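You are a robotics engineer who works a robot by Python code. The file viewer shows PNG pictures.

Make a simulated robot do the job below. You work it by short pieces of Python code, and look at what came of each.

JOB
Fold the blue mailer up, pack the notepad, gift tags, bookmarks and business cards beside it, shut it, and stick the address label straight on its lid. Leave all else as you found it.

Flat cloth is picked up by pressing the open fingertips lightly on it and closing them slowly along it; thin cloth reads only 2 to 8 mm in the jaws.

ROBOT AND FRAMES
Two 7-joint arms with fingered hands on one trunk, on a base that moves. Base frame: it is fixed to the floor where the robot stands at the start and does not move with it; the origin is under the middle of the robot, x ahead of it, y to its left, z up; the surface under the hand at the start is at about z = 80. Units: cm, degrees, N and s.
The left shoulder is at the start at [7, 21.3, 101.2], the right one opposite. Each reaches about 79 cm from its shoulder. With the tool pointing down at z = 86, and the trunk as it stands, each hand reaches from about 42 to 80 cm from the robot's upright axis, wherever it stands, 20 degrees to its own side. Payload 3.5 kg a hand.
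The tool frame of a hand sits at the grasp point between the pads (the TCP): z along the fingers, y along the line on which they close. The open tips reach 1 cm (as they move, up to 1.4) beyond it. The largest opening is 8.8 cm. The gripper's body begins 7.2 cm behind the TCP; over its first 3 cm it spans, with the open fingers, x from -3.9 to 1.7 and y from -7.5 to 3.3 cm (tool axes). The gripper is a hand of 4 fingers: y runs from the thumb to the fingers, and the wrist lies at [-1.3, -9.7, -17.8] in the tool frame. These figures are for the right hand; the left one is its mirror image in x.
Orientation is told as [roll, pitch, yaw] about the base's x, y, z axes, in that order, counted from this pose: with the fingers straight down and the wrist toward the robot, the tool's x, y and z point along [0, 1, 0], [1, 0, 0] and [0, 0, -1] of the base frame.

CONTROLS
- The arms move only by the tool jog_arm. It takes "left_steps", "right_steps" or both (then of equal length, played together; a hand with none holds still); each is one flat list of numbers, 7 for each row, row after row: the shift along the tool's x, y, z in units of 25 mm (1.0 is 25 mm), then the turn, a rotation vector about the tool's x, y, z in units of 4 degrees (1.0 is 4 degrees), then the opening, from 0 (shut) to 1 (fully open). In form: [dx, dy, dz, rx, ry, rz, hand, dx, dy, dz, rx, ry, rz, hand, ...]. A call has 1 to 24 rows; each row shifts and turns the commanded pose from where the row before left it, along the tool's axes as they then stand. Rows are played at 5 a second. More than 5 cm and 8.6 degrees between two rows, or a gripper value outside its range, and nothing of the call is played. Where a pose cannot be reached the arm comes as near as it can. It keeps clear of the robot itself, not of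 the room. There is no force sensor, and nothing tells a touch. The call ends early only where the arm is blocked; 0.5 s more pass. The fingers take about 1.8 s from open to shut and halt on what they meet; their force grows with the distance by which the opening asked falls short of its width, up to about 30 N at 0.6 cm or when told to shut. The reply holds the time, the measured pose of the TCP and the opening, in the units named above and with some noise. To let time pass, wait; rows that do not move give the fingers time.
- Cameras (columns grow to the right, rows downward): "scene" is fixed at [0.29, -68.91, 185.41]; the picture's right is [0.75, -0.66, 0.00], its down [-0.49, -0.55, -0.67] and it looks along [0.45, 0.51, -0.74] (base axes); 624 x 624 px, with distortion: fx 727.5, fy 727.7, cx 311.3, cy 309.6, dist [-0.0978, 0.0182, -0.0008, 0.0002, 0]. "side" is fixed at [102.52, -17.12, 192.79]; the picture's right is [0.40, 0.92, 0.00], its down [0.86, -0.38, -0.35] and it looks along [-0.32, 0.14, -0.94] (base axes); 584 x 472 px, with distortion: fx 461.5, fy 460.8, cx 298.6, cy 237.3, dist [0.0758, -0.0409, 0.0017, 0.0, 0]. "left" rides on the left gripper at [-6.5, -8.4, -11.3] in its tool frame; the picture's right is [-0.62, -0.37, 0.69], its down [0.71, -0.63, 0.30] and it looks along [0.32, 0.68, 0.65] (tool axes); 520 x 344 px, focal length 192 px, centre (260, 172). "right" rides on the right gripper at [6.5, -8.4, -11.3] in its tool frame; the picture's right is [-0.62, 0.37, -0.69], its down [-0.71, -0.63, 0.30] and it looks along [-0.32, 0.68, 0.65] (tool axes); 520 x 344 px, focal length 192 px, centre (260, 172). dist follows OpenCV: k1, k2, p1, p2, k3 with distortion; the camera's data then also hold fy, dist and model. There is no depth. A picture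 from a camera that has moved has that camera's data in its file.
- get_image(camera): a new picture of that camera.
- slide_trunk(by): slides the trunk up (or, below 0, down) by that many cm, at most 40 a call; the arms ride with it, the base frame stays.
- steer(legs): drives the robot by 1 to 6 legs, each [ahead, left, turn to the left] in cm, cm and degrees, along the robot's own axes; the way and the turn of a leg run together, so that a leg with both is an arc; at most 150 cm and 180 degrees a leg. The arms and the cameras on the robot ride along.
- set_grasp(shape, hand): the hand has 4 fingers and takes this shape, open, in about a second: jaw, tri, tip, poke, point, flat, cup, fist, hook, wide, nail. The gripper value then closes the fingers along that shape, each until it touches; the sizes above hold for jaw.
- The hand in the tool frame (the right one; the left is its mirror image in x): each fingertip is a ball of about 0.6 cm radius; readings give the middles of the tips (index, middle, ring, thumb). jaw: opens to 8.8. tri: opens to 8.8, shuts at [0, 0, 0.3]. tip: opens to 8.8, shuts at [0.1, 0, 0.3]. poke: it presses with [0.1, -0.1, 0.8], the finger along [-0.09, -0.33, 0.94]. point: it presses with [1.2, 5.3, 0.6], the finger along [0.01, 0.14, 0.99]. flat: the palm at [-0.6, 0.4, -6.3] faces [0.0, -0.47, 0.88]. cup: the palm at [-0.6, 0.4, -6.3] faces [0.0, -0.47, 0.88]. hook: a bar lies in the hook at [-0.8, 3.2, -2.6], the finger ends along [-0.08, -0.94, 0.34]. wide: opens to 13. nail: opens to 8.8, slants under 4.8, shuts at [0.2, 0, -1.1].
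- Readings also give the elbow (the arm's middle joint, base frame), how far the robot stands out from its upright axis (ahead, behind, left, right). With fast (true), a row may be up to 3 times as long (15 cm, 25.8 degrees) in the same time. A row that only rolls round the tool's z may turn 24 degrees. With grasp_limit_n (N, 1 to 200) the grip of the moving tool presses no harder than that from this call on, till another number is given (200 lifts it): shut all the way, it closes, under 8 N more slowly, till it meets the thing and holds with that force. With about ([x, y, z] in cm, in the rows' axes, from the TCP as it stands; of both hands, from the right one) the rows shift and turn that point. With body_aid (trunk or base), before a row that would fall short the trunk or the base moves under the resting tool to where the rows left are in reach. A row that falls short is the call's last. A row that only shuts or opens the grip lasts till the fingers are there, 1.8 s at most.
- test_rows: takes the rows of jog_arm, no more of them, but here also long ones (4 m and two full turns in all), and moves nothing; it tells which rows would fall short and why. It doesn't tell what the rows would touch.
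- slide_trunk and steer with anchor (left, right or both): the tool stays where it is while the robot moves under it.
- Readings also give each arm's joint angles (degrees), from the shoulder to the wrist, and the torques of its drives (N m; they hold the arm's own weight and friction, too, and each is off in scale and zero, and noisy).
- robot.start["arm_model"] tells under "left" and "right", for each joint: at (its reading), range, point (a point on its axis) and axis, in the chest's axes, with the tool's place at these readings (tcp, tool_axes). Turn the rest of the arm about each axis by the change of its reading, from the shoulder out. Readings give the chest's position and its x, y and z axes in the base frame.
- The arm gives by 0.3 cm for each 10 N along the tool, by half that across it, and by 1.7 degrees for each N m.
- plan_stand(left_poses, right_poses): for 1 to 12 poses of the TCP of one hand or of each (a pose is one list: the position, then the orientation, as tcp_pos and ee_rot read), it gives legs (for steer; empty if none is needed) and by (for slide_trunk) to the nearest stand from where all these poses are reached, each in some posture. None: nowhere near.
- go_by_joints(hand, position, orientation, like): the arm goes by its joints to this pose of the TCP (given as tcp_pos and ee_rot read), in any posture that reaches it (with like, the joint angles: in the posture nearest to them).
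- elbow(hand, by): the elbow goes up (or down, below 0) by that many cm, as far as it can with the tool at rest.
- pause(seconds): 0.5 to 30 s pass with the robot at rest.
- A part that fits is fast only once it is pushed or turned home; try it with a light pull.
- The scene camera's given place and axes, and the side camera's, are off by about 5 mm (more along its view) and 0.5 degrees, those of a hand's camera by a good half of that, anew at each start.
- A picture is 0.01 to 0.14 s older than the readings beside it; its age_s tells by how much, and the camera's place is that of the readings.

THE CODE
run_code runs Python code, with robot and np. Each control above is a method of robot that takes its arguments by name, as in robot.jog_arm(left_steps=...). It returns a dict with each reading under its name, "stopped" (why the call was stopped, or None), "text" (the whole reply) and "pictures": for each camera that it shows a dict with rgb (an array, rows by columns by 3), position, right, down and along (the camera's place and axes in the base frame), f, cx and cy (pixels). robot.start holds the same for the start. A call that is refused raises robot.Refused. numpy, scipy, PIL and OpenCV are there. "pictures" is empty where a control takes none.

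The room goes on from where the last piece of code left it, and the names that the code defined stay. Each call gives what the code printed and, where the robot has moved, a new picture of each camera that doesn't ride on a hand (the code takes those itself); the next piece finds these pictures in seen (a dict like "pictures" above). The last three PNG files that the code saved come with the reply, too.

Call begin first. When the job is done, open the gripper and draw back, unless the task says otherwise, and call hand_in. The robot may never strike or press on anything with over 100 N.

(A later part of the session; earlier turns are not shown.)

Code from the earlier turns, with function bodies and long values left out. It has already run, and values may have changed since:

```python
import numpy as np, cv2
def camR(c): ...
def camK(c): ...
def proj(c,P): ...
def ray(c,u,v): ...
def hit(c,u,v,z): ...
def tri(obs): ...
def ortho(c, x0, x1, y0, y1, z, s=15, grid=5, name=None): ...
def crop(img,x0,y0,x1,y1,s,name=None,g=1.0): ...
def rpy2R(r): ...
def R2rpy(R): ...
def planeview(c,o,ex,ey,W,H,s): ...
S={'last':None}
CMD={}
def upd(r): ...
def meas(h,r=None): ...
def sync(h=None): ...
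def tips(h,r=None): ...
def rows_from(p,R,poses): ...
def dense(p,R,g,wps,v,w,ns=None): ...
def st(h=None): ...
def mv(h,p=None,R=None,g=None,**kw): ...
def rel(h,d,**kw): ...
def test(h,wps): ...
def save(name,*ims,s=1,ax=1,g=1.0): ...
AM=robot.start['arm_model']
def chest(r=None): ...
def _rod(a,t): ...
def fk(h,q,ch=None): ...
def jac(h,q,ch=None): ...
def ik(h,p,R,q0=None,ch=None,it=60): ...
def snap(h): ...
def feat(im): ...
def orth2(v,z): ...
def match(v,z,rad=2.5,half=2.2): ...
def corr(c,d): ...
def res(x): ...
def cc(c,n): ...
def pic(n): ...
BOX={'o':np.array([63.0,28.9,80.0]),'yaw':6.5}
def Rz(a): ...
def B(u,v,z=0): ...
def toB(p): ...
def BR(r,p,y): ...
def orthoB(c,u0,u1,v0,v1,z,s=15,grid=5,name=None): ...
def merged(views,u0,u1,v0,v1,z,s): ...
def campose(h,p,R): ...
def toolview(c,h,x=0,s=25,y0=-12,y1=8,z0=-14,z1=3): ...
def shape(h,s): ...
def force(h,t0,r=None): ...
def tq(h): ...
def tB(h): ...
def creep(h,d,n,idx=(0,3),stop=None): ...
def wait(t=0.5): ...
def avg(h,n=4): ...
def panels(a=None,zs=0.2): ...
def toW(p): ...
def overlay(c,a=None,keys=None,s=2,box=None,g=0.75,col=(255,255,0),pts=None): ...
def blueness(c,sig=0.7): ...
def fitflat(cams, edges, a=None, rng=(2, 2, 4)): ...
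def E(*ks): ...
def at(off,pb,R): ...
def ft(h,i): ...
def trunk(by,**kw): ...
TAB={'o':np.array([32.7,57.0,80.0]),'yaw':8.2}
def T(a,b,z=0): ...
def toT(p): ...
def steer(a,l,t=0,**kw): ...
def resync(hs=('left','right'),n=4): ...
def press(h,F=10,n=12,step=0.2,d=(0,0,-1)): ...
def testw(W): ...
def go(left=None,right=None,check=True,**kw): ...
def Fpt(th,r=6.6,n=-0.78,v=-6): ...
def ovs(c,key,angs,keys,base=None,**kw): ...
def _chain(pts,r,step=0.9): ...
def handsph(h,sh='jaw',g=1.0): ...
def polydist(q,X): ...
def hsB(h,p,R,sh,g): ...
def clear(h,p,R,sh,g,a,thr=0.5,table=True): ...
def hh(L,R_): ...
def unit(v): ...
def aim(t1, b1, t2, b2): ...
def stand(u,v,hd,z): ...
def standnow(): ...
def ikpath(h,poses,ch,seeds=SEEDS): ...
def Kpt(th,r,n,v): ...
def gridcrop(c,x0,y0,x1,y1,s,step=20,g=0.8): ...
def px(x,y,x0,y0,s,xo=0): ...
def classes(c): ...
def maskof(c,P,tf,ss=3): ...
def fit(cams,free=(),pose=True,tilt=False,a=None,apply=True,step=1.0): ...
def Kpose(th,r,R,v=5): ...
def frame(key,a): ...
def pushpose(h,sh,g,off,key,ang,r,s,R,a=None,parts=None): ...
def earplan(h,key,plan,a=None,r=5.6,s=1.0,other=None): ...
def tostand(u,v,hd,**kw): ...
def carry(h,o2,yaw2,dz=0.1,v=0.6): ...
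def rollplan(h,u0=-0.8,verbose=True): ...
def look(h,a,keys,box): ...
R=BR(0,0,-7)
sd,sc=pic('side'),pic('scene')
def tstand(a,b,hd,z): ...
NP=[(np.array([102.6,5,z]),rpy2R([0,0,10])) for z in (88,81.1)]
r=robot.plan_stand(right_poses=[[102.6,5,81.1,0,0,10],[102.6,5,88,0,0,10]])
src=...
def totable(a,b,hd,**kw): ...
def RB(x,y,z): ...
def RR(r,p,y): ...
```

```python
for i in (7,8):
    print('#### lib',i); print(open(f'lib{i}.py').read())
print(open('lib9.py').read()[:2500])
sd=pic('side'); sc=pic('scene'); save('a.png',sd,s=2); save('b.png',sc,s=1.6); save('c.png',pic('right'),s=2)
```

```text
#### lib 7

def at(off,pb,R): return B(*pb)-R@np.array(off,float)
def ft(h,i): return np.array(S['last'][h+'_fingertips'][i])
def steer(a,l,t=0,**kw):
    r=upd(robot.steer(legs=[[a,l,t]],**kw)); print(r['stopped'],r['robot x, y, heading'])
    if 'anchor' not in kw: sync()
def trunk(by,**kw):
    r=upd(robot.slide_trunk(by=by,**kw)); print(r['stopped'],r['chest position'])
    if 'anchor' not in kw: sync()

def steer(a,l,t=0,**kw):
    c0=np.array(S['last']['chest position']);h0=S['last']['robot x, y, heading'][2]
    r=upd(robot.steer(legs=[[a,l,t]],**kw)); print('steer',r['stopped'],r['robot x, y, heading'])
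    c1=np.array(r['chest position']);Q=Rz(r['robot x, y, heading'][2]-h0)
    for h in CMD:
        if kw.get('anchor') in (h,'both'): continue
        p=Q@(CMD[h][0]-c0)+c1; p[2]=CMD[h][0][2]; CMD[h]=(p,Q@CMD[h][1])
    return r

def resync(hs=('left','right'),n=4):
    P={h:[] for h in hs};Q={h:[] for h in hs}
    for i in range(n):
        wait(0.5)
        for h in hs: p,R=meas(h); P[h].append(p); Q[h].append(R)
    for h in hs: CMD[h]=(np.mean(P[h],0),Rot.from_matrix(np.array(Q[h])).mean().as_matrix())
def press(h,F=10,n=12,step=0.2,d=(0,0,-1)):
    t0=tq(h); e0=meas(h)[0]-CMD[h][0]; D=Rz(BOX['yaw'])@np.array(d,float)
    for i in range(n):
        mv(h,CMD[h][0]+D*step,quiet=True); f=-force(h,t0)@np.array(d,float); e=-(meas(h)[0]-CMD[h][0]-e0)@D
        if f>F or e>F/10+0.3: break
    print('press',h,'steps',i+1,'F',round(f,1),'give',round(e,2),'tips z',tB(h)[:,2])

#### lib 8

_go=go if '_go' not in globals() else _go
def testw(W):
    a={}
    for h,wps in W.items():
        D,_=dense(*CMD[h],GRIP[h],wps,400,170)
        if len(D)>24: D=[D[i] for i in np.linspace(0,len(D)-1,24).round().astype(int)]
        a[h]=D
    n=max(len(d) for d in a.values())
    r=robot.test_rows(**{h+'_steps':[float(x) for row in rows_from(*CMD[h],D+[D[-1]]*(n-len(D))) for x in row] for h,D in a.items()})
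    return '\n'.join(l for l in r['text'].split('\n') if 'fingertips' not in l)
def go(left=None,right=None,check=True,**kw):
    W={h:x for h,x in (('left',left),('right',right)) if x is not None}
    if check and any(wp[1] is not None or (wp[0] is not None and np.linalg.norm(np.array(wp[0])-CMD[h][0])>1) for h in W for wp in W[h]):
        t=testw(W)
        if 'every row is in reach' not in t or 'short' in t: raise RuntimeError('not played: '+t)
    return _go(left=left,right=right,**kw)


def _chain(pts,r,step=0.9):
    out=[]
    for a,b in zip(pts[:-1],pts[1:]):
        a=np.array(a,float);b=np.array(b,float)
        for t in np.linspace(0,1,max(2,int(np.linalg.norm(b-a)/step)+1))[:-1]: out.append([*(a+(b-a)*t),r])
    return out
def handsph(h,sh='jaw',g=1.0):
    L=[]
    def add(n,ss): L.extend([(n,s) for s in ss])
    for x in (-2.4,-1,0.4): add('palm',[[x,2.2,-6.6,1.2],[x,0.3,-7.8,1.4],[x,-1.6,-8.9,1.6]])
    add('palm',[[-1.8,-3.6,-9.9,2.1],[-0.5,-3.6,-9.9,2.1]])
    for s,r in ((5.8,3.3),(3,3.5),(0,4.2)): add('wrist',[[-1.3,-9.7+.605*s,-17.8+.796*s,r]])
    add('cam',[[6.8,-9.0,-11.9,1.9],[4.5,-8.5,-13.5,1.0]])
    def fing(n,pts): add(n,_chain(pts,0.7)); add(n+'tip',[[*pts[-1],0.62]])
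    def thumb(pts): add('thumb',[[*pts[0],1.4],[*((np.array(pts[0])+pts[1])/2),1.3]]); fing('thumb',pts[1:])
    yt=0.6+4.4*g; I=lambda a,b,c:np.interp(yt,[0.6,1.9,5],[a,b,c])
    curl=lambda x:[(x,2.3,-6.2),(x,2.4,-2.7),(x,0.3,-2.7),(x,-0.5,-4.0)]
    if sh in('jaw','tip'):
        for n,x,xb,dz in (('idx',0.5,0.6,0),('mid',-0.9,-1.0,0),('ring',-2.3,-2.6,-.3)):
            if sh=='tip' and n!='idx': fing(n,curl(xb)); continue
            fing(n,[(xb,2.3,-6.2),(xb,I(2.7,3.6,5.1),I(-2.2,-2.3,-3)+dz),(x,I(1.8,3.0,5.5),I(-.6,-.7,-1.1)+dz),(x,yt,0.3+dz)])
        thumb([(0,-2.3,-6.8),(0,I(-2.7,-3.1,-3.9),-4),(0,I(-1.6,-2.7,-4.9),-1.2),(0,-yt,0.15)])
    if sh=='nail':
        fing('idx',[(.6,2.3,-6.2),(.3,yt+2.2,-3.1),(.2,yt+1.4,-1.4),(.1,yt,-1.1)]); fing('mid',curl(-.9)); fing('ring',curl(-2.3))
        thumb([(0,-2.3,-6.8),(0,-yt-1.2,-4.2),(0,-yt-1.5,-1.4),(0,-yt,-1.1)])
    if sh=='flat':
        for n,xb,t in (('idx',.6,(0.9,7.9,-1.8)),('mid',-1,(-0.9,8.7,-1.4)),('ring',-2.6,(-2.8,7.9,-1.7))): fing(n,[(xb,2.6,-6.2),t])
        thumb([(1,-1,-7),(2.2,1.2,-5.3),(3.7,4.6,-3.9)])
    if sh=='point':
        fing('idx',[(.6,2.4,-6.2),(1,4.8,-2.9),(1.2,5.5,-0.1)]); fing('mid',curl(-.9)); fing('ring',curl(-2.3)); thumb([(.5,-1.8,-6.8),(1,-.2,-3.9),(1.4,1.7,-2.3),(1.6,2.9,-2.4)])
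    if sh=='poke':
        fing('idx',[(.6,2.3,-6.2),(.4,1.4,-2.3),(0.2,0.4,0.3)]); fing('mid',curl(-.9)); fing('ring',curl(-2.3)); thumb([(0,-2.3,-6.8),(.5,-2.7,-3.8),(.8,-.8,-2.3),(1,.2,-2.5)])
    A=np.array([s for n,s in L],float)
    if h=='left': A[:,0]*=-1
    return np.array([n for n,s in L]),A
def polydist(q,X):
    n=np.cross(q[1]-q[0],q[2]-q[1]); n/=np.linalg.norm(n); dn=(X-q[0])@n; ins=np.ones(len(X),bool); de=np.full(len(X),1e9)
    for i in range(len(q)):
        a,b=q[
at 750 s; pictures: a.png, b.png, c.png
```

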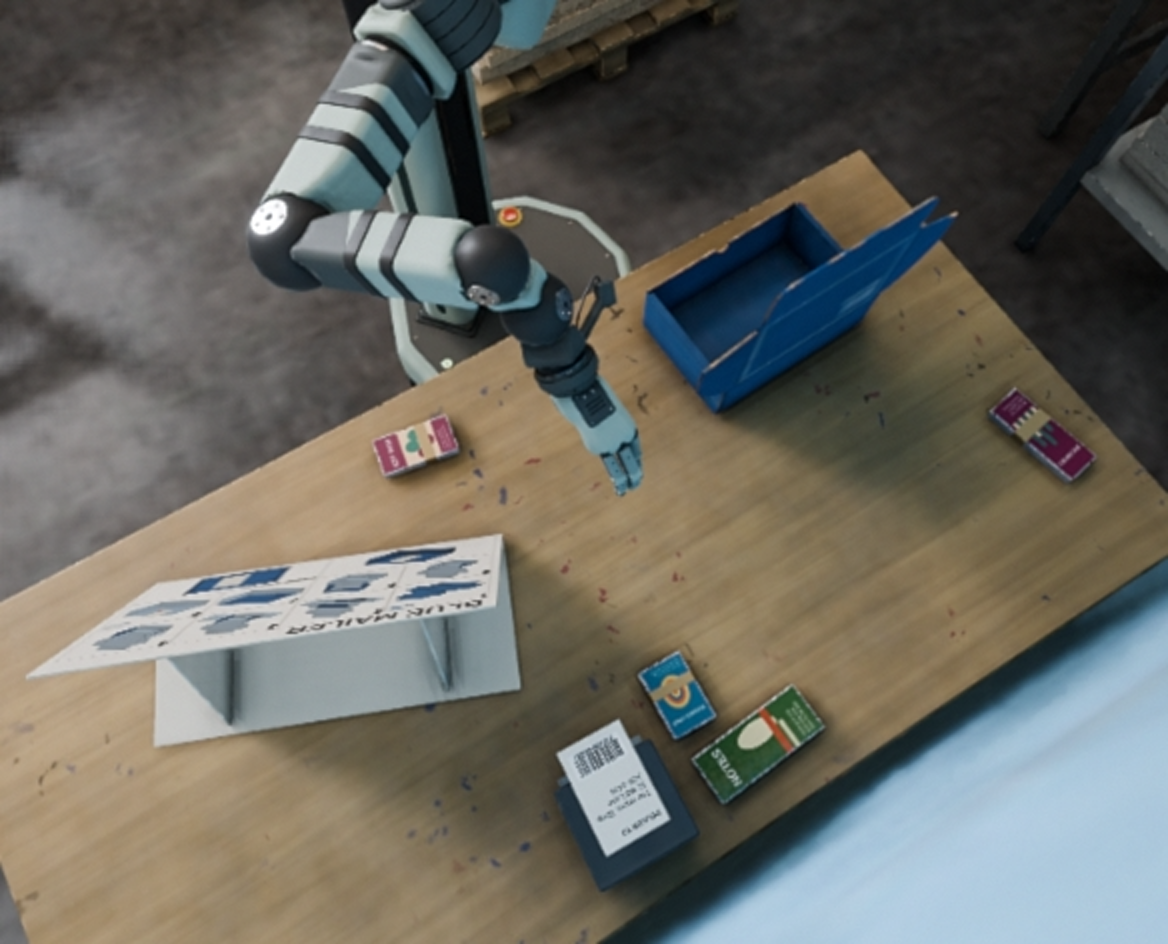

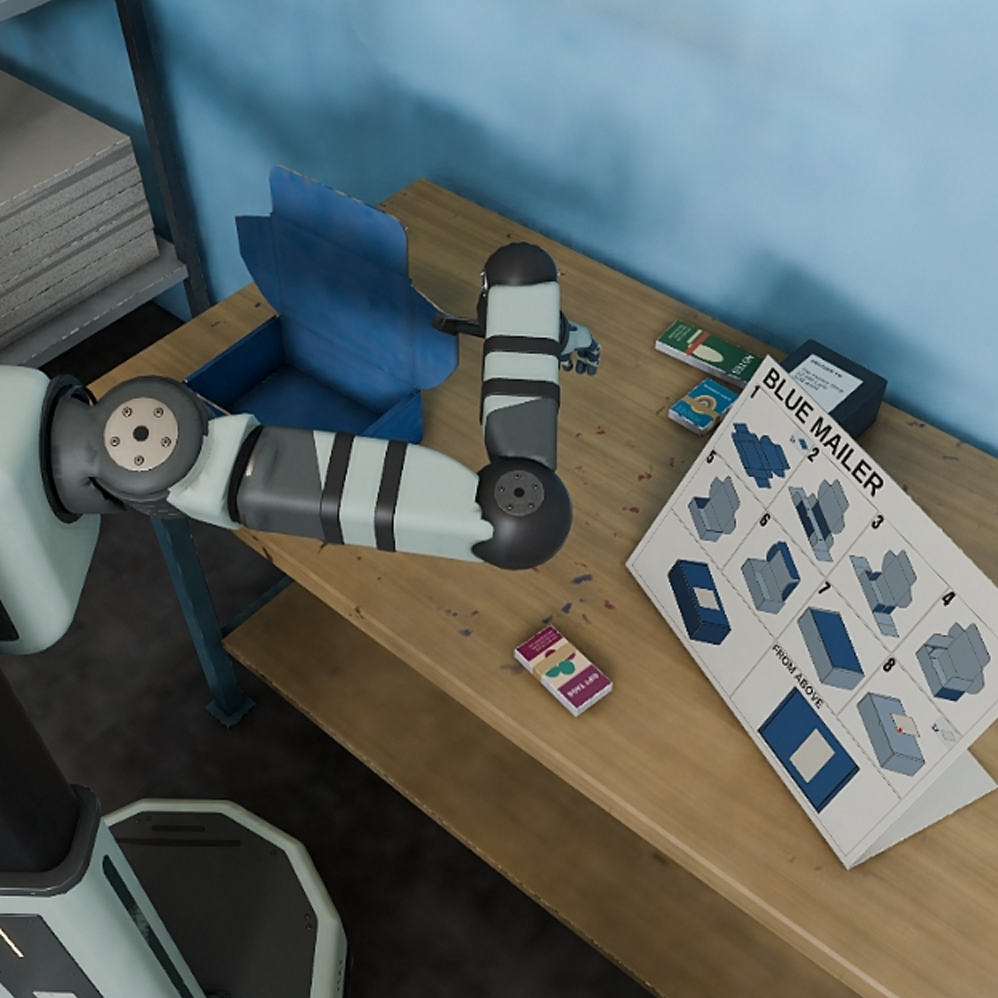

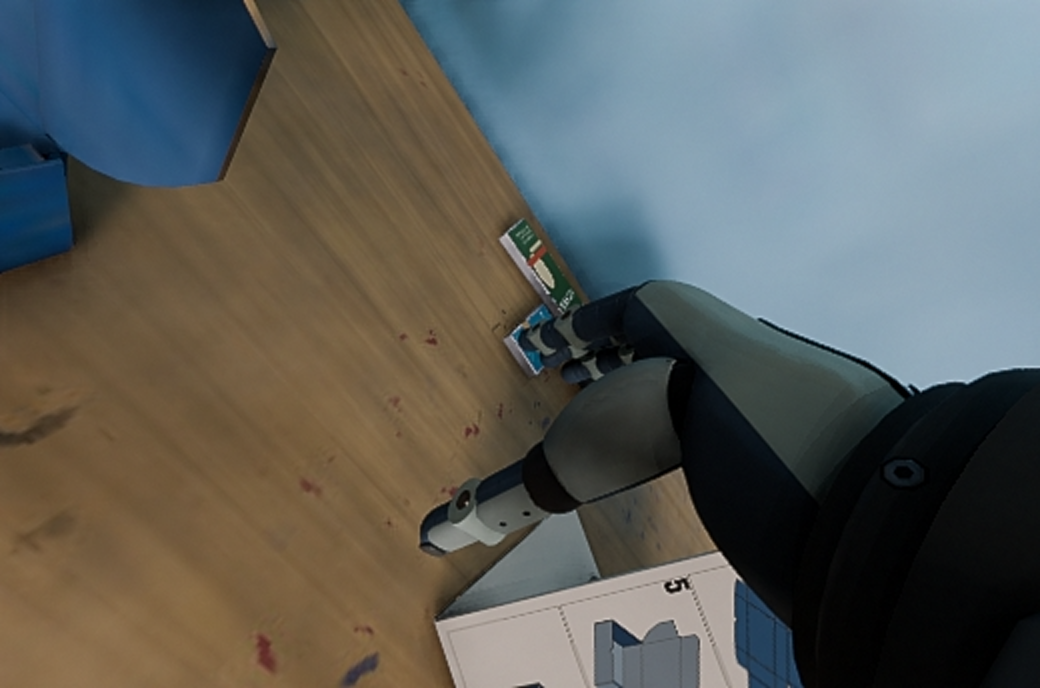

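```python
np.set_printoptions(precision=2,suppress=True)
resync()
st()
print({k:v for k,v in S['last'].items() if k in('right_elbow','left_elbow','stands out','chest position','trunk travel')})
print(S['last'].keys())
def tst(a,b,hd,z):
    p=T(a,b); p=np.array([p[0],p[1],z]); return p,Rz(TAB['yaw']+hd)
for z in (118,110,104,100):
    ch=tst(-25,-45,55,z)
    for P in ([102.6,4.6,81.1],[102.6,4.6,90],[94,-1.7,81.1],[80,2,96]):
        q,e=ik('right',np.array(P),rpy2R([0,0,10]),S['last']['right_joint angles'],ch,it=120)
        print(z,P,round(e,2),q.round(),fk('right',q,ch)[2][[1,3,5]].round(0).tolist())
```

```text
L [ 16.72  60.68 104.02] [-0.1 -0.4 32.9] w 3.97 err [0. 0. 0.] 0.1 q [141, 59, 49, 124, 54, 4, -44]
R [68.02  0.35 98.12] [ 0.1 -0.1 15.4] w 8.17 err [0. 0. 0.] 0.0 q [121, 106, 77, 112, 79, 24, -57]
{'left_elbow': [-18.56, 54.08, 129.94], 'right_elbow': [42.34, -21.82, 114.92], 'stands out': [53.2, 26.5, 52.9, 60.3], 'chest position': [3.06, 9.43, 118.08]}
dict_keys(['stopped', 'text', 'time_s', 'left_tcp_pos', 'left_ee_rot', 'left_grip_width', 'left_shape', 'left_fingertips', 'left_joint angles', 'left_joint torques', 'left_elbow', 'right_tcp_pos', 'right_ee_rot', 'right_grip_width', 'right_shape', 'right_fingertips', 'right_joint angles', 'right_joint torques', 'right_elbow', 'trunk travel left (down, up)', 'robot x, y, heading', 'stands out', 'chest position', 'chest axes', 'pictures'])
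118 [102.6, 4.6, 81.1] 1.02 [ 57.  65.  44.  11.  -0. -29. -22.] [[36.0, 5.0, 118.0], [64.0, 4.0, 108.0], [92.0, 2.0, 99.0]]
118 [102.6, 4.6, 90] 0.0 [102.  74.  28.  30.  23. -24. -48.] [[36.0, 5.0, 118.0], [66.0, 1.0, 117.0], [93.0, 2.0, 108.0]]
118 [94, -1.7, 81.1] 0.0 [139. 112.  40.  59.  41.  14. -93.] [[36.0, 5.0, 118.0], [59.0, -11.0, 109.0], [85.0, -5.0, 99.0]]
118 [80, 2, 96] 0.0 [ 91. 125.  95. 115.  67.  23. -53.] [[36.0, 5.0, 118.0], [53.0, -19.0, 118.0], [71.0, -1.0, 114.0]]
110 [102.6, 4.6, 81.1] 0.0 [ 99.  73.  25.  31.  19. -25. -43.] [[36.0, 5.0, 110.0], [66.0, 2.0, 109.0], [93.0, 2.0, 99.0]]
110 [102.6, 4.6, 90] 0.01 [110.  71.  46.  18.  48. -22. -75.] [[36.0, 5.0, 110.0], [66.0, 3.0, 112.0], [93.0, 2.0, 108.0]]
110 [94, -1.7, 81.1] 0.0 [129. 112.  63.  65.  55.  19. -92.] [[36.0, 5.0, 110.0], [59.0, -13.0, 104.0], [85.0, -5.0, 99.0]]
110 [80, 2, 96] 0.01 [ 67. 128. 120. 115.  67.   9. -45.] [[36.0, 5.0, 110.0], [52.0, -19.0, 118.0], [71.0, -1.0, 114.0]]
104 [102.6, 4.6, 81.1] 0.0 [106.  74.  46.  23.  43. -20. -71.] [[36.0, 5.0, 104.0], [66.0, 2.0, 105.0], [93.0, 2.0, 99.0]]
104 [102.6, 4.6, 90] 0.15 [ 105.   71.  143.    2.   46.   47. -146.] [[36.0, 5.0, 104.0], [65.0, 2.0, 109.0], [93.0, 2.0, 108.0]]
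104 [94, -1.7, 81.1] 0.0 [120. 109.  80.  66.  65.  21. -89.] [[36.0, 5.0, 104.0], [60.0, -13.0, 100.0], [85.0, -5.0, 99.0]]
104 [80, 2, 96] 0.02 [ 52. 134. 133. 112.  65.  -2. -42.] [[36.0, 5.0, 104.0], [50.0, -17.0, 117.0], [71.0, -1.0, 114.0]]
100 [102.6, 4.6, 81.1] 0.01 [113.  70.  41.  17.  48. -24. -74.] [[36.0, 5.0, 100.0], [66.0, 3.0, 103.0], [93.0, 2.0, 99.0]]
100 [102.6, 4.6, 90] 0.14 [ 114.   70.  145.    2.   41.   55. -153.] [[36.0, 5.0, 100.0], [65.0, 2.0, 107.0], [93.0, 2.0, 108.0]]
100 [94, -1.7, 81.1] 0.0 [108. 106.  94.  65.  69.  19. -86.] [[36.0, 5.0, 100.0], [60.0, -12.0, 99.0], [85.0, -5.0, 99.0]]
100 [80, 2, 96] 0.0 [ 43. 140. 138. 109.  61. -10. -41.] [[36.0, 5.0, 100.0], [49.0, -16.0, 117.0], [71.0, -1.0, 114.0]]
at 752 s; pictures: scene, side
```

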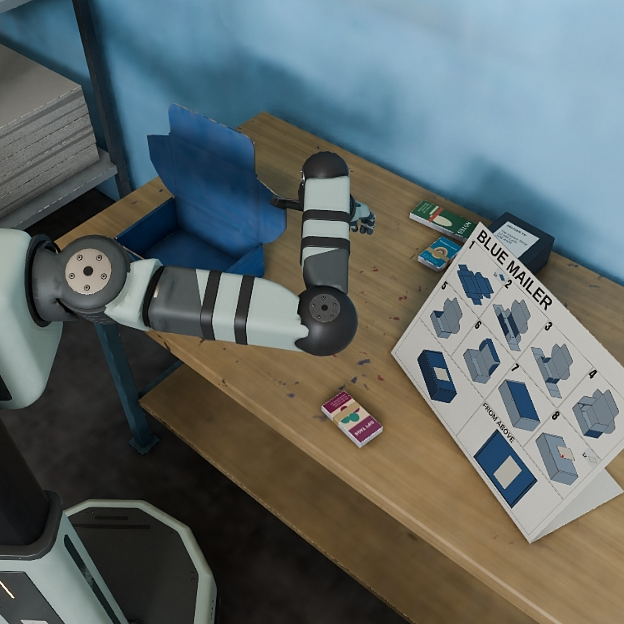

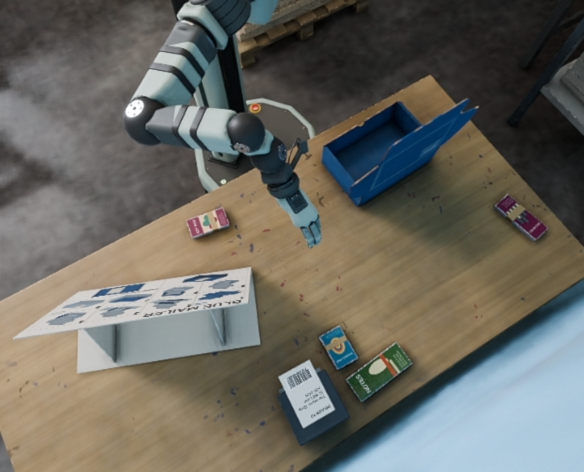

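```python
mv('right',[83,2,98],[0,0,10],0.95)
print(S['last']['right_elbow'])
totable(-25,-45,55,anchor='right')
st(); print(S['last']['right_elbow'],S['last']['chest position'])
save('a.png',pic('right'),s=2)
```

```text
R [83.03  2.09 98.19] [ 0.  -0.2 10.2] w 8.17 err [0.03 0.09 0.19] 0.3 q [117, 79, 67, 66, 61, 11, -70]
[49.92, -12.83, 119.78]
leg [ 5.92 -9.63] 14.900000000000006 ends at table a,b [-25. -45.]
steer None [14.4, 8.51, 63.1]
[-41.7 -12.6  51.8 116.5]
table stand [-25.2 -45. ] 54.900000000000006
L [ 14.07  61.85 104.15] [ 0.1 -0.2 47.7] w 3.97 err [-0.17 -0.05  0.13] 0.2 q [143, 59, 50, 123, 56, 2, -43]
R [82.95  2.23 98.08] [ 0.1 -0.1 10.1] w 8.17 err [-0.05  0.23  0.08] 0.2 q [112, 119, 95, 104, 84, 26, -60]
[55.54, -16.62, 112.41] [14.18, 8.87, 116.55]
at 756 s; pictures: scene, side, a.png
```

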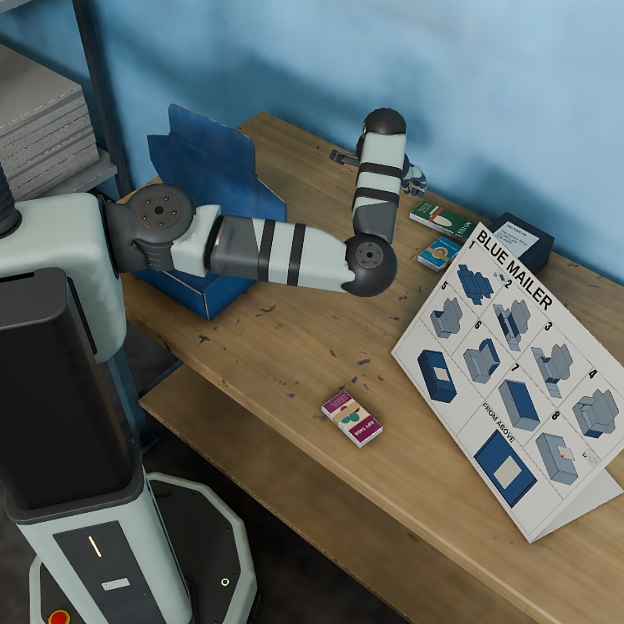

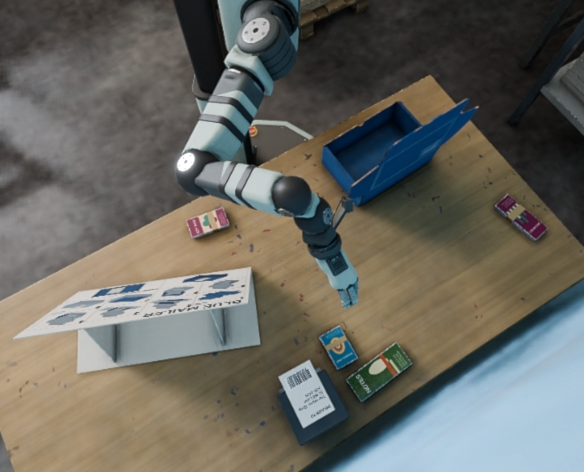

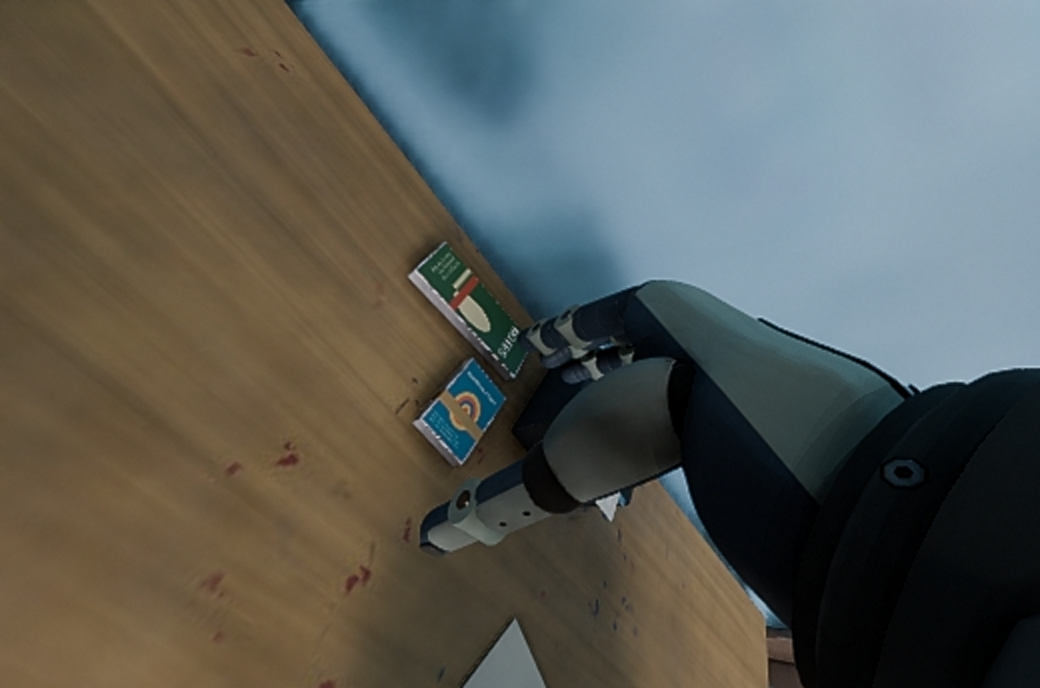

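```python
mv('right',[94,3,96],[0,0,5],0.95)
c1=pic('right'); print(S['last']['right_elbow'])
print(testw({'right':[([93,1,96],[0,0,-45],0.95)]}))
save('a.png',c1,s=2,g=0.7)
```

```text
R [94.06  3.2  96.15] [0.1 0.  5.1] w 8.17 err [0.06 0.2  0.15] 0.1 q [100, 102, 90, 72, 64, 21, -70]
[60.73, -11.07, 116.77]
every row is in reach
at 758 s; pictures: scene, side, a.png
```

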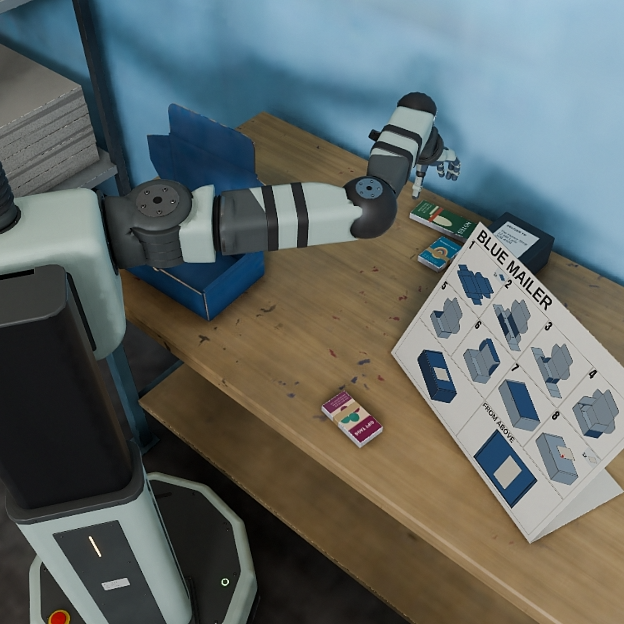

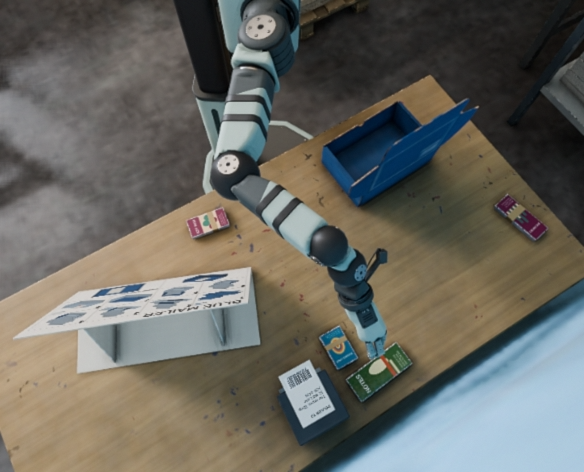

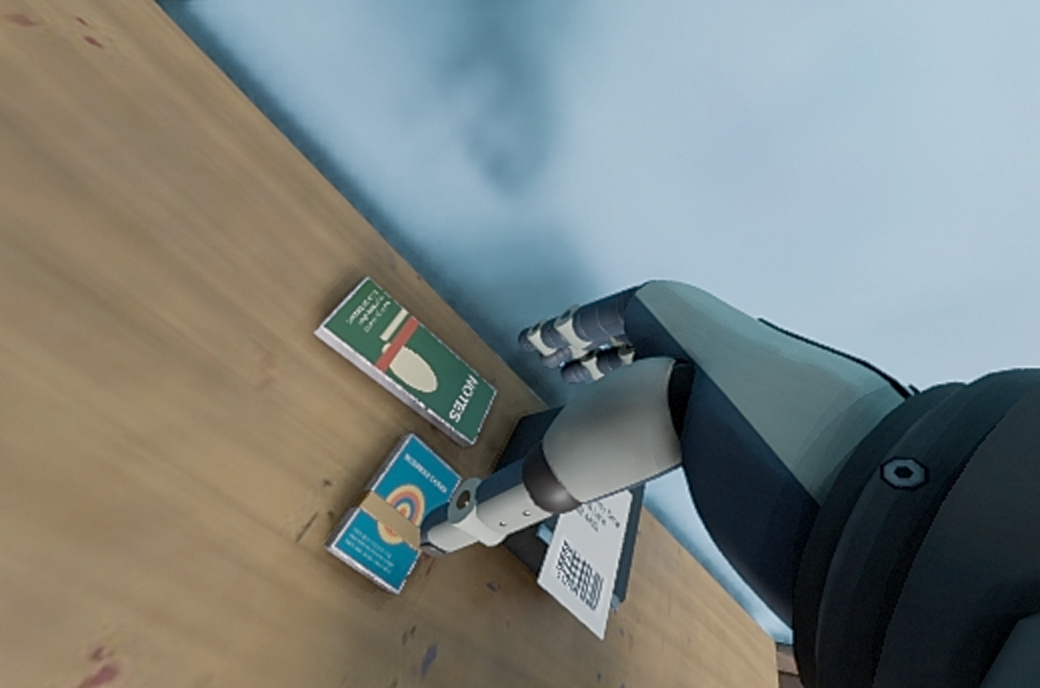

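```python
mv('right',[88,-3,96],[0,0,-55],0.95)
c2=pic('right'); print(S['last']['right_elbow'])
mv('right',[87,-4,88],[0,0,-60],0.95)
c3=pic('right'); print(S['last']['right_elbow'])
save('a.png',c2,s=2,g=0.7);save('b.png',c3,s=2,g=0.7)
```

```text
R [87.77 -2.81 96.14] [  0.4   0.  -55. ] w 8.17 err [-0.23  0.19  0.14] 0.4 q [-24, 134, 137, 90, 42, -11, 37]
[60.88, 3.99, 133.71]
R [86.98 -3.79 87.99] [  0.   -0.1 -59.8] w 8.17 err [-0.02  0.21 -0.01] 0.2 q [-40, 127, 143, 86, 38, -8, 47]
[63.75, 5.23, 128.59]
at 765 s; pictures: scene, side, a.png, b.png
```

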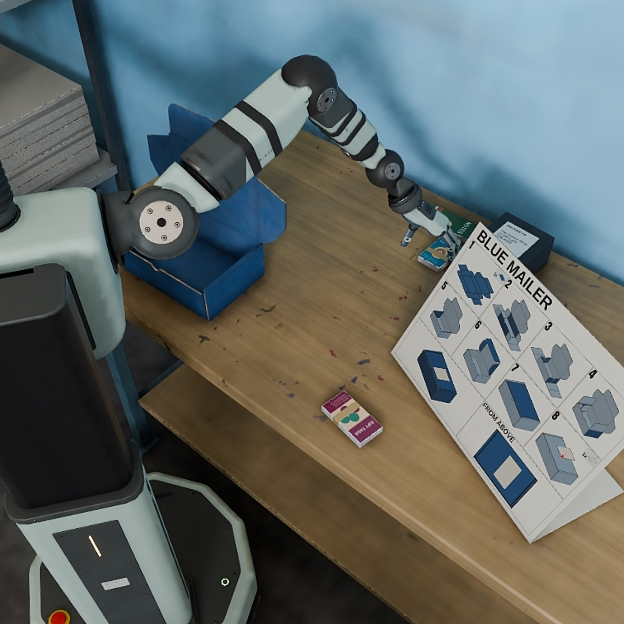

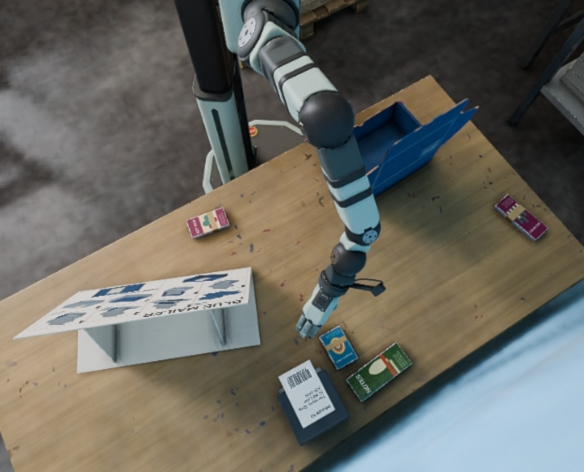

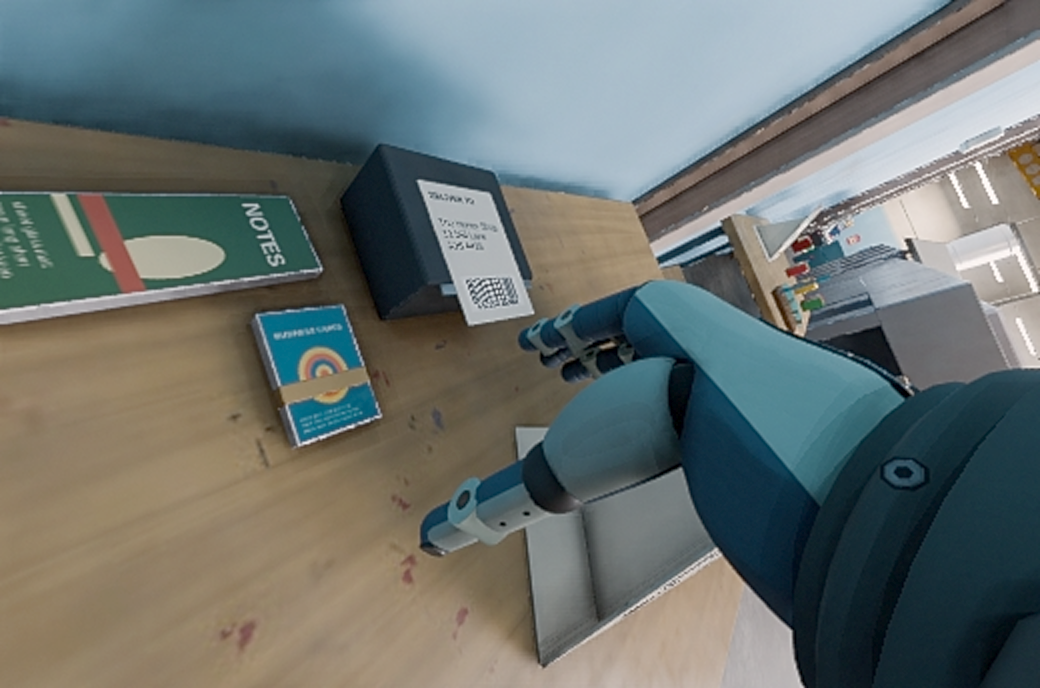

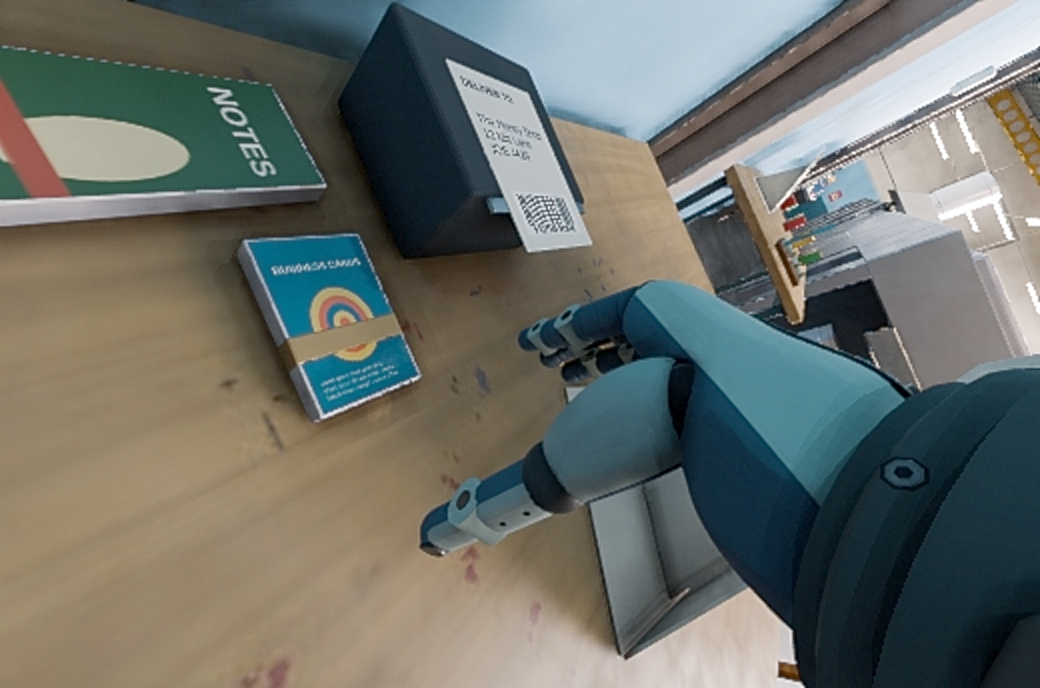

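```python
def t2(*obs):
    p,r=tri([(c,(u+0.5)/2-0.5,(v+0.5)/2-0.5) for c,u,v in obs]); return p,r
LB={}
LB['FL']=t2((c2,417,179),(c3,445,58),(sd,668,820))
LB['FR']=t2((c2,490,193),(c3,527,94),(sd,606,856))
LB['NR']=t2((c2,533,314),(c3,592,244),(sd,557,753),(c1,603,638))
LB['NL']=t2((c2,467,325),(c3,527,252),(sd,619,719),(c1,538,583))
for k in LB: print(k,LB[k])
print('disp top far-left',t2((c2,380,143),(c3,393,2),(sd,697,835)))
print('disp top far-right',t2((c2,494,171),(c3,527,68),(sd,602,890)))
print('disp bottom near-left',hit(c2,190.5,160,80),hit(c3,202,129,80),'far-left',hit(c2,170.5,100,80),hit(c3,169,52,80))
print('bar',t2((c2,443,295),(c3,491,212),(c1,540,533)))
print('cards top', t2((c2,258,313),(c3,245,239),(c1,414,433)), t2((c2,343,305),(c3,358,234)), t2((c2,383,417),(c3,421,376),(c1,400,594)), t2((c2,300,446),(c3,321,419),(c1,330,551)))
print('pad top', t2((c2,322,271),(c3,326,185),(c1,472,444)), t2((c2,290,195),(c3,273,83),(c1,497,392)), t2((c1,319,326),(sd,794,685)), t2((c1,368,277),(sd,824,722)))
save('a.png',crop(c3['rgb'],160,0,320,140,7,g=0.6))
save('b.png',ortho(c1,86,112,-10,16,81.7,s=25,grid=2),ortho(c2,86,112,-10,16,81.7,s=25,grid=2),g=0.7)
```

```text
FL (array([105.75,  -9.3 ,  87.68]), [0.07, 0.0, 0.07])
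FR (array([106.2 , -16.76,  87.76]), [0.14, 0.07, 0.18])
NR (array([ 94.87, -17.43,  87.81]), [0.16, 0.12, 0.09, 0.18])
NL (array([94.27, -9.89, 87.8 ]), [0.06, 0.12, 0.15, 0.06])
disp top far-left (array([108.26,  -7.13,  87.44]), [0.11, 0.01, 0.1])
disp top far-right (array([108.93, -18.41,  87.68]), [0.17, 0.03, 0.18])
disp bottom near-left [97.56 -8.14 80.  ] [97.6  -8.07 80.  ] far-left [108.29  -7.4   80.  ] [108.35  -7.23  80.  ]
bar (array([96.76, -8.8 , 87.41]), [0.14, 0.13, 0.23])
cards top (array([98.1 ,  0.75, 81.33]), [0.13, 0.11, 0.18]) (array([98.56, -4.8 , 81.11]), [0.03, 0.03]) (array([89.9 , -4.96, 82.26]), [0.14, 0.13, 0.13]) (array([89.43, -0.  , 81.23]), [0.06, 0.11, 0.05])
pad top (array([100.7 ,  -3.28,  82.24]), [0.14, 0.05, 0.15]) (array([106.79,  -2.65,  81.62]), [0.12, 0.01, 0.12]) (array([98.48, 11.05, 81.31]), [0.13, 0.13]) (array([103.56,  12.01,  82.2 ]), [0.13, 0.13])
at 765 s; pictures: a.png, b.png
```

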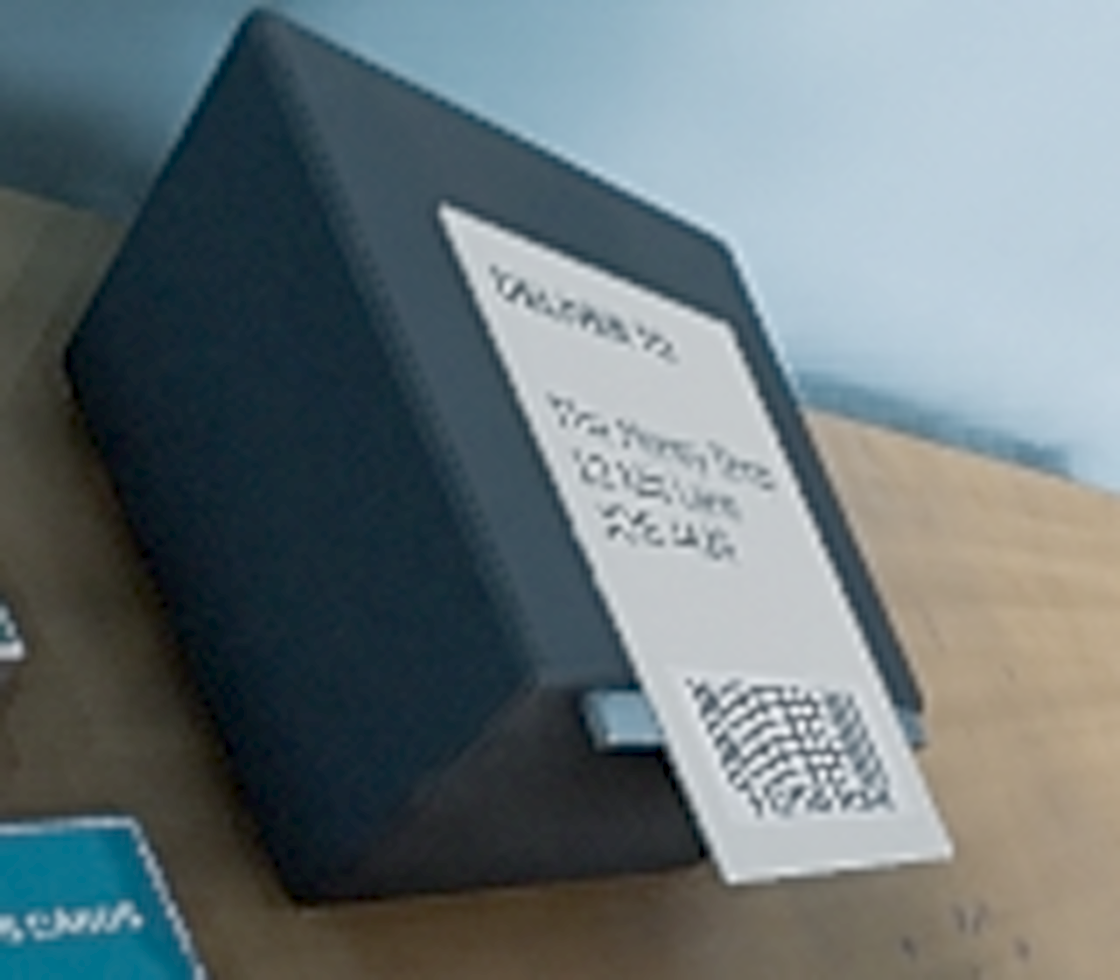

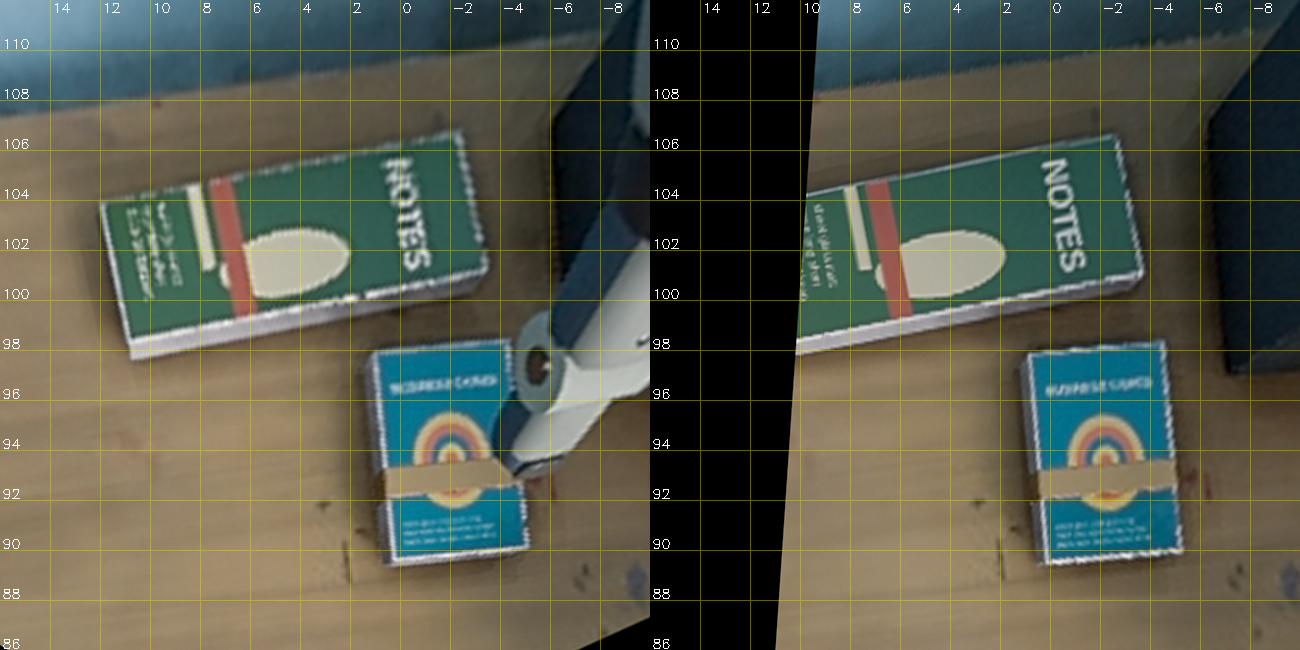

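```python
go(right=[([88,-2,94],[0,0,-55],0.85),([96,4,93],[0,0,11],0.85)])
print(S['last']['right_elbow'],S['last']['chest position'])
trunk(110-S['last']['chest position'][2],anchor='right')
sync('left'); st(); print(S['last']['right_elbow'])
print(testw({'right':[([102.5,4.2,87],[0,0,11],0.85),([102.5,4.2,81.1],[0,0,11],0.85)]}))
```

```text
R [95.99  4.03 93.07] [ 0.2 -0.3 11.4] w 7.73 err [-0.01  0.03  0.07] 0.5 q [-30, 124, 128, 73, -9, -10, -15]
[63.25, 1.28, 128.94] [14.42, 8.96, 117.31]
None [14.46, 8.84, 110.17]
L [14.28 61.96 96.77] [ 0.2 -0.2 47.7] w 3.97 err [0. 0. 0.] 0.0 q [142, 59, 49, 124, 55, 3, -43]
R [95.98  4.26 93.3 ] [ 0.2 -0.1 11.2] w 7.73 err [-0.02  0.26  0.3 ] 0.3 q [-22, 132, 121, 74, -10, -18, -12]
[60.81, 1.98, 125.88]
right hand would fall short: row 2 (row 2: joint 1, 3 at its end (1 is at the shoulder); short by 3.0 cm and 0.0 degrees; another posture of the arm reaches the last pose; with body_aid the robot looks for a place from which the rows are in reach)
at 770 s; pictures: scene, side
```

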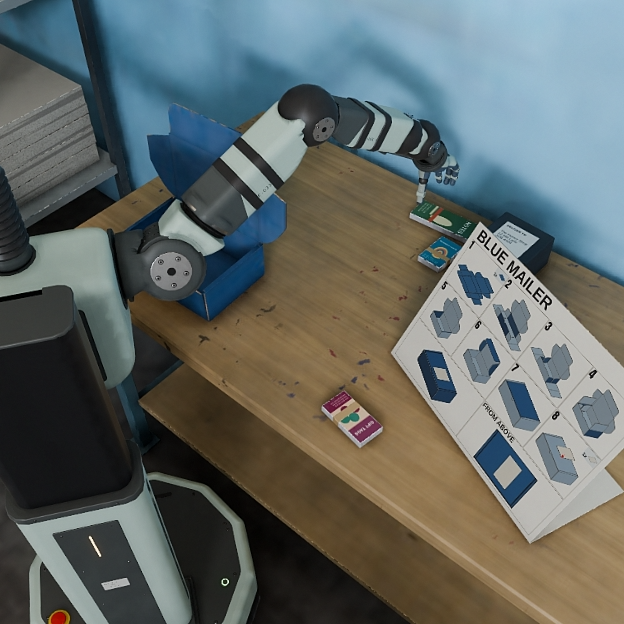

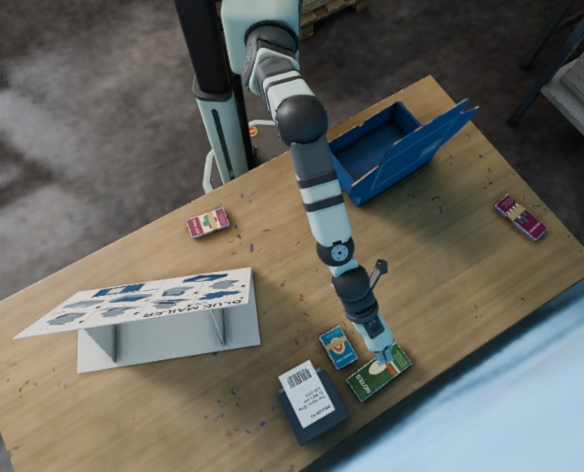

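```python
print(AM['right']['range'])
c,C=chest()
for z in (110,106,102,98):
    q=S['last']['right_joint angles']
    for P in ([96,4,90],[102.5,4.2,87],[102.5,4.2,84],[102.5,4.2,81.1]):
        ch=(np.array([c[0],c[1],z]),C)
        q,e=ik('right',np.array(P),rpy2R([0,0,11]),q,ch,it=120)
        print(z,P,round(e,2),q.round(),fk('right',q,ch)[2][[1,3,5]].round(0).tolist())
```

```text
[[-66.0, 170.0], [-23.0, 147.0], [-147.0, 147.0], [2.0, 144.0], [-84.0, 84.0], [-115.0, 115.0], [-172.0, 172.0]]
110 [96, 4, 90] 0.0 [-29. 130. 122.  74. -14. -14.  -9.] [[37.0, 5.0, 110.0], [62.0, 3.0, 124.0], [87.0, 1.0, 108.0]]
110 [102.5, 4.2, 87] 0.02 [-59. 118. 138.  38. -23. -26.   6.] [[37.0, 5.0, 110.0], [66.0, 3.0, 114.0], [93.0, 1.0, 105.0]]
110 [102.5, 4.2, 84] 0.2 [-66. 116. 147.  36. -20. -25.   3.] [[37.0, 5.0, 110.0], [66.0, 3.0, 112.0], [93.0, 1.0, 102.0]]
110 [102.5, 4.2, 81.1] 3.18 [-66. 116. 147.  39. -19. -20.   2.] [[37.0, 5.0, 110.0], [66.0, 3.0, 112.0], [93.0, 1.0, 101.0]]
106 [96, 4, 90] 0.01 [-23. 133. 121.  74. -11. -19. -11.] [[37.0, 5.0, 106.0], [61.0, 2.0, 122.0], [87.0, 1.0, 108.0]]
106 [102.5, 4.2, 87] 0.01 [-52. 120. 130.  39. -27. -29.   9.] [[37.0, 5.0, 106.0], [65.0, 3.0, 112.0], [93.0, 1.0, 105.0]]
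106 [102.5, 4.2, 84] 0.01 [-57. 118. 136.  38. -24. -27.   6.] [[37.0, 5.0, 106.0], [66.0, 3.0, 111.0], [93.0, 1.0, 102.0]]
106 [102.5, 4.2, 81.1] 0.02 [-64. 116. 143.  37. -22. -25.   5.] [[37.0, 5.0, 106.0], [66.0, 3.0, 109.0], [93.0, 1.0, 99.0]]
102 [96, 4, 90] 0.01 [-18. 135. 121.  73.  -6. -24. -13.] [[37.0, 5.0, 102.0], [60.0, 2.0, 120.0], [87.0, 1.0, 108.0]]
102 [102.5, 4.2, 87] 0.02 [-46. 122. 126.  38. -27. -33.   9.] [[37.0, 5.0, 102.0], [65.0, 3.0, 110.0], [93.0, 1.0, 105.0]]
102 [102.5, 4.2, 84] 0.01 [-51. 121. 128.  38. -28. -30.  10.] [[37.0, 5.0, 102.0], [65.0, 3.0, 109.0], [93.0, 1.0, 102.0]]
102 [102.5, 4.2, 81.1] 0.02 [-55. 119. 133.  39. -25. -27.   7.] [[37.0, 5.0, 102.0], [66.0, 3.0, 108.0], [93.0, 1.0, 99.0]]
98 [96, 4, 90] 0.01 [-13. 137. 123.  71.  -1. -30. -16.] [[37.0, 5.0, 98.0], [59.0, 1.0, 117.0], [87.0, 1.0, 108.0]]
98 [102.5, 4.2, 87] 0.02 [-40. 123. 124.  36. -26. -39.   7.] [[37.0, 5.0, 98.0], [64.0, 3.0, 108.0], [93.0, 1.0, 105.0]]
98 [102.5, 4.2, 84] 0.02 [-46. 122. 123.  36. -30. -34.  12.] [[37.0, 5.0, 98.0], [65.0, 3.0, 106.0], [93.0, 1.0, 102.0]]
98 [102.5, 4.2, 81.1] 0.0 [-50. 121. 126.  38. -29. -31.  11.] [[37.0, 5.0, 98.0], [65.0, 3.0, 105.0], [93.0, 1.0, 99.0]]
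at 770 s; pictures: none, as the robot has not moved
```

```python
trunk(104-S['last']['chest position'][2],anchor='right')
resync(n=2); st()
go(right=[([102.3,4.2,86],[0,0,11],0.85)],v=2)
c=pic('right'); print(tips('right'))
save('a.png',c,s=2,g=0.7)
print(testw({'right':[([102.5,4.2,81.1],[0,0,11],0.85)]}))
```

```text
None [14.36, 8.83, 103.85]
L [14.2  61.95 90.68] [ 0.2 -0.1 47.7] w 3.97 err [ 0. -0. -0.] 0.0 q [142, 59, 50, 124, 55, 3, -43]
R [96.01  4.28 93.18] [ 0.2 -0.1 11.2] w 7.73 err [ 0.    0.   -0.01] 0.0 q [-18, 137, 119, 72, -10, -26, -11]
R [102.23   4.02  85.95] [ 0.2 -0.1 11.2] w 7.73 err [-0.07 -0.18 -0.05] 0.3 q [-40, 119, 138, 44, -9, -32, -10]
[[106.08   5.32  85.39]
 [106.7    3.88  85.64]
 [106.96   2.61  85.96]
 [ 97.88   3.09  85.58]]
every row is in reach
at 774 s; pictures: scene, side, a.png
```

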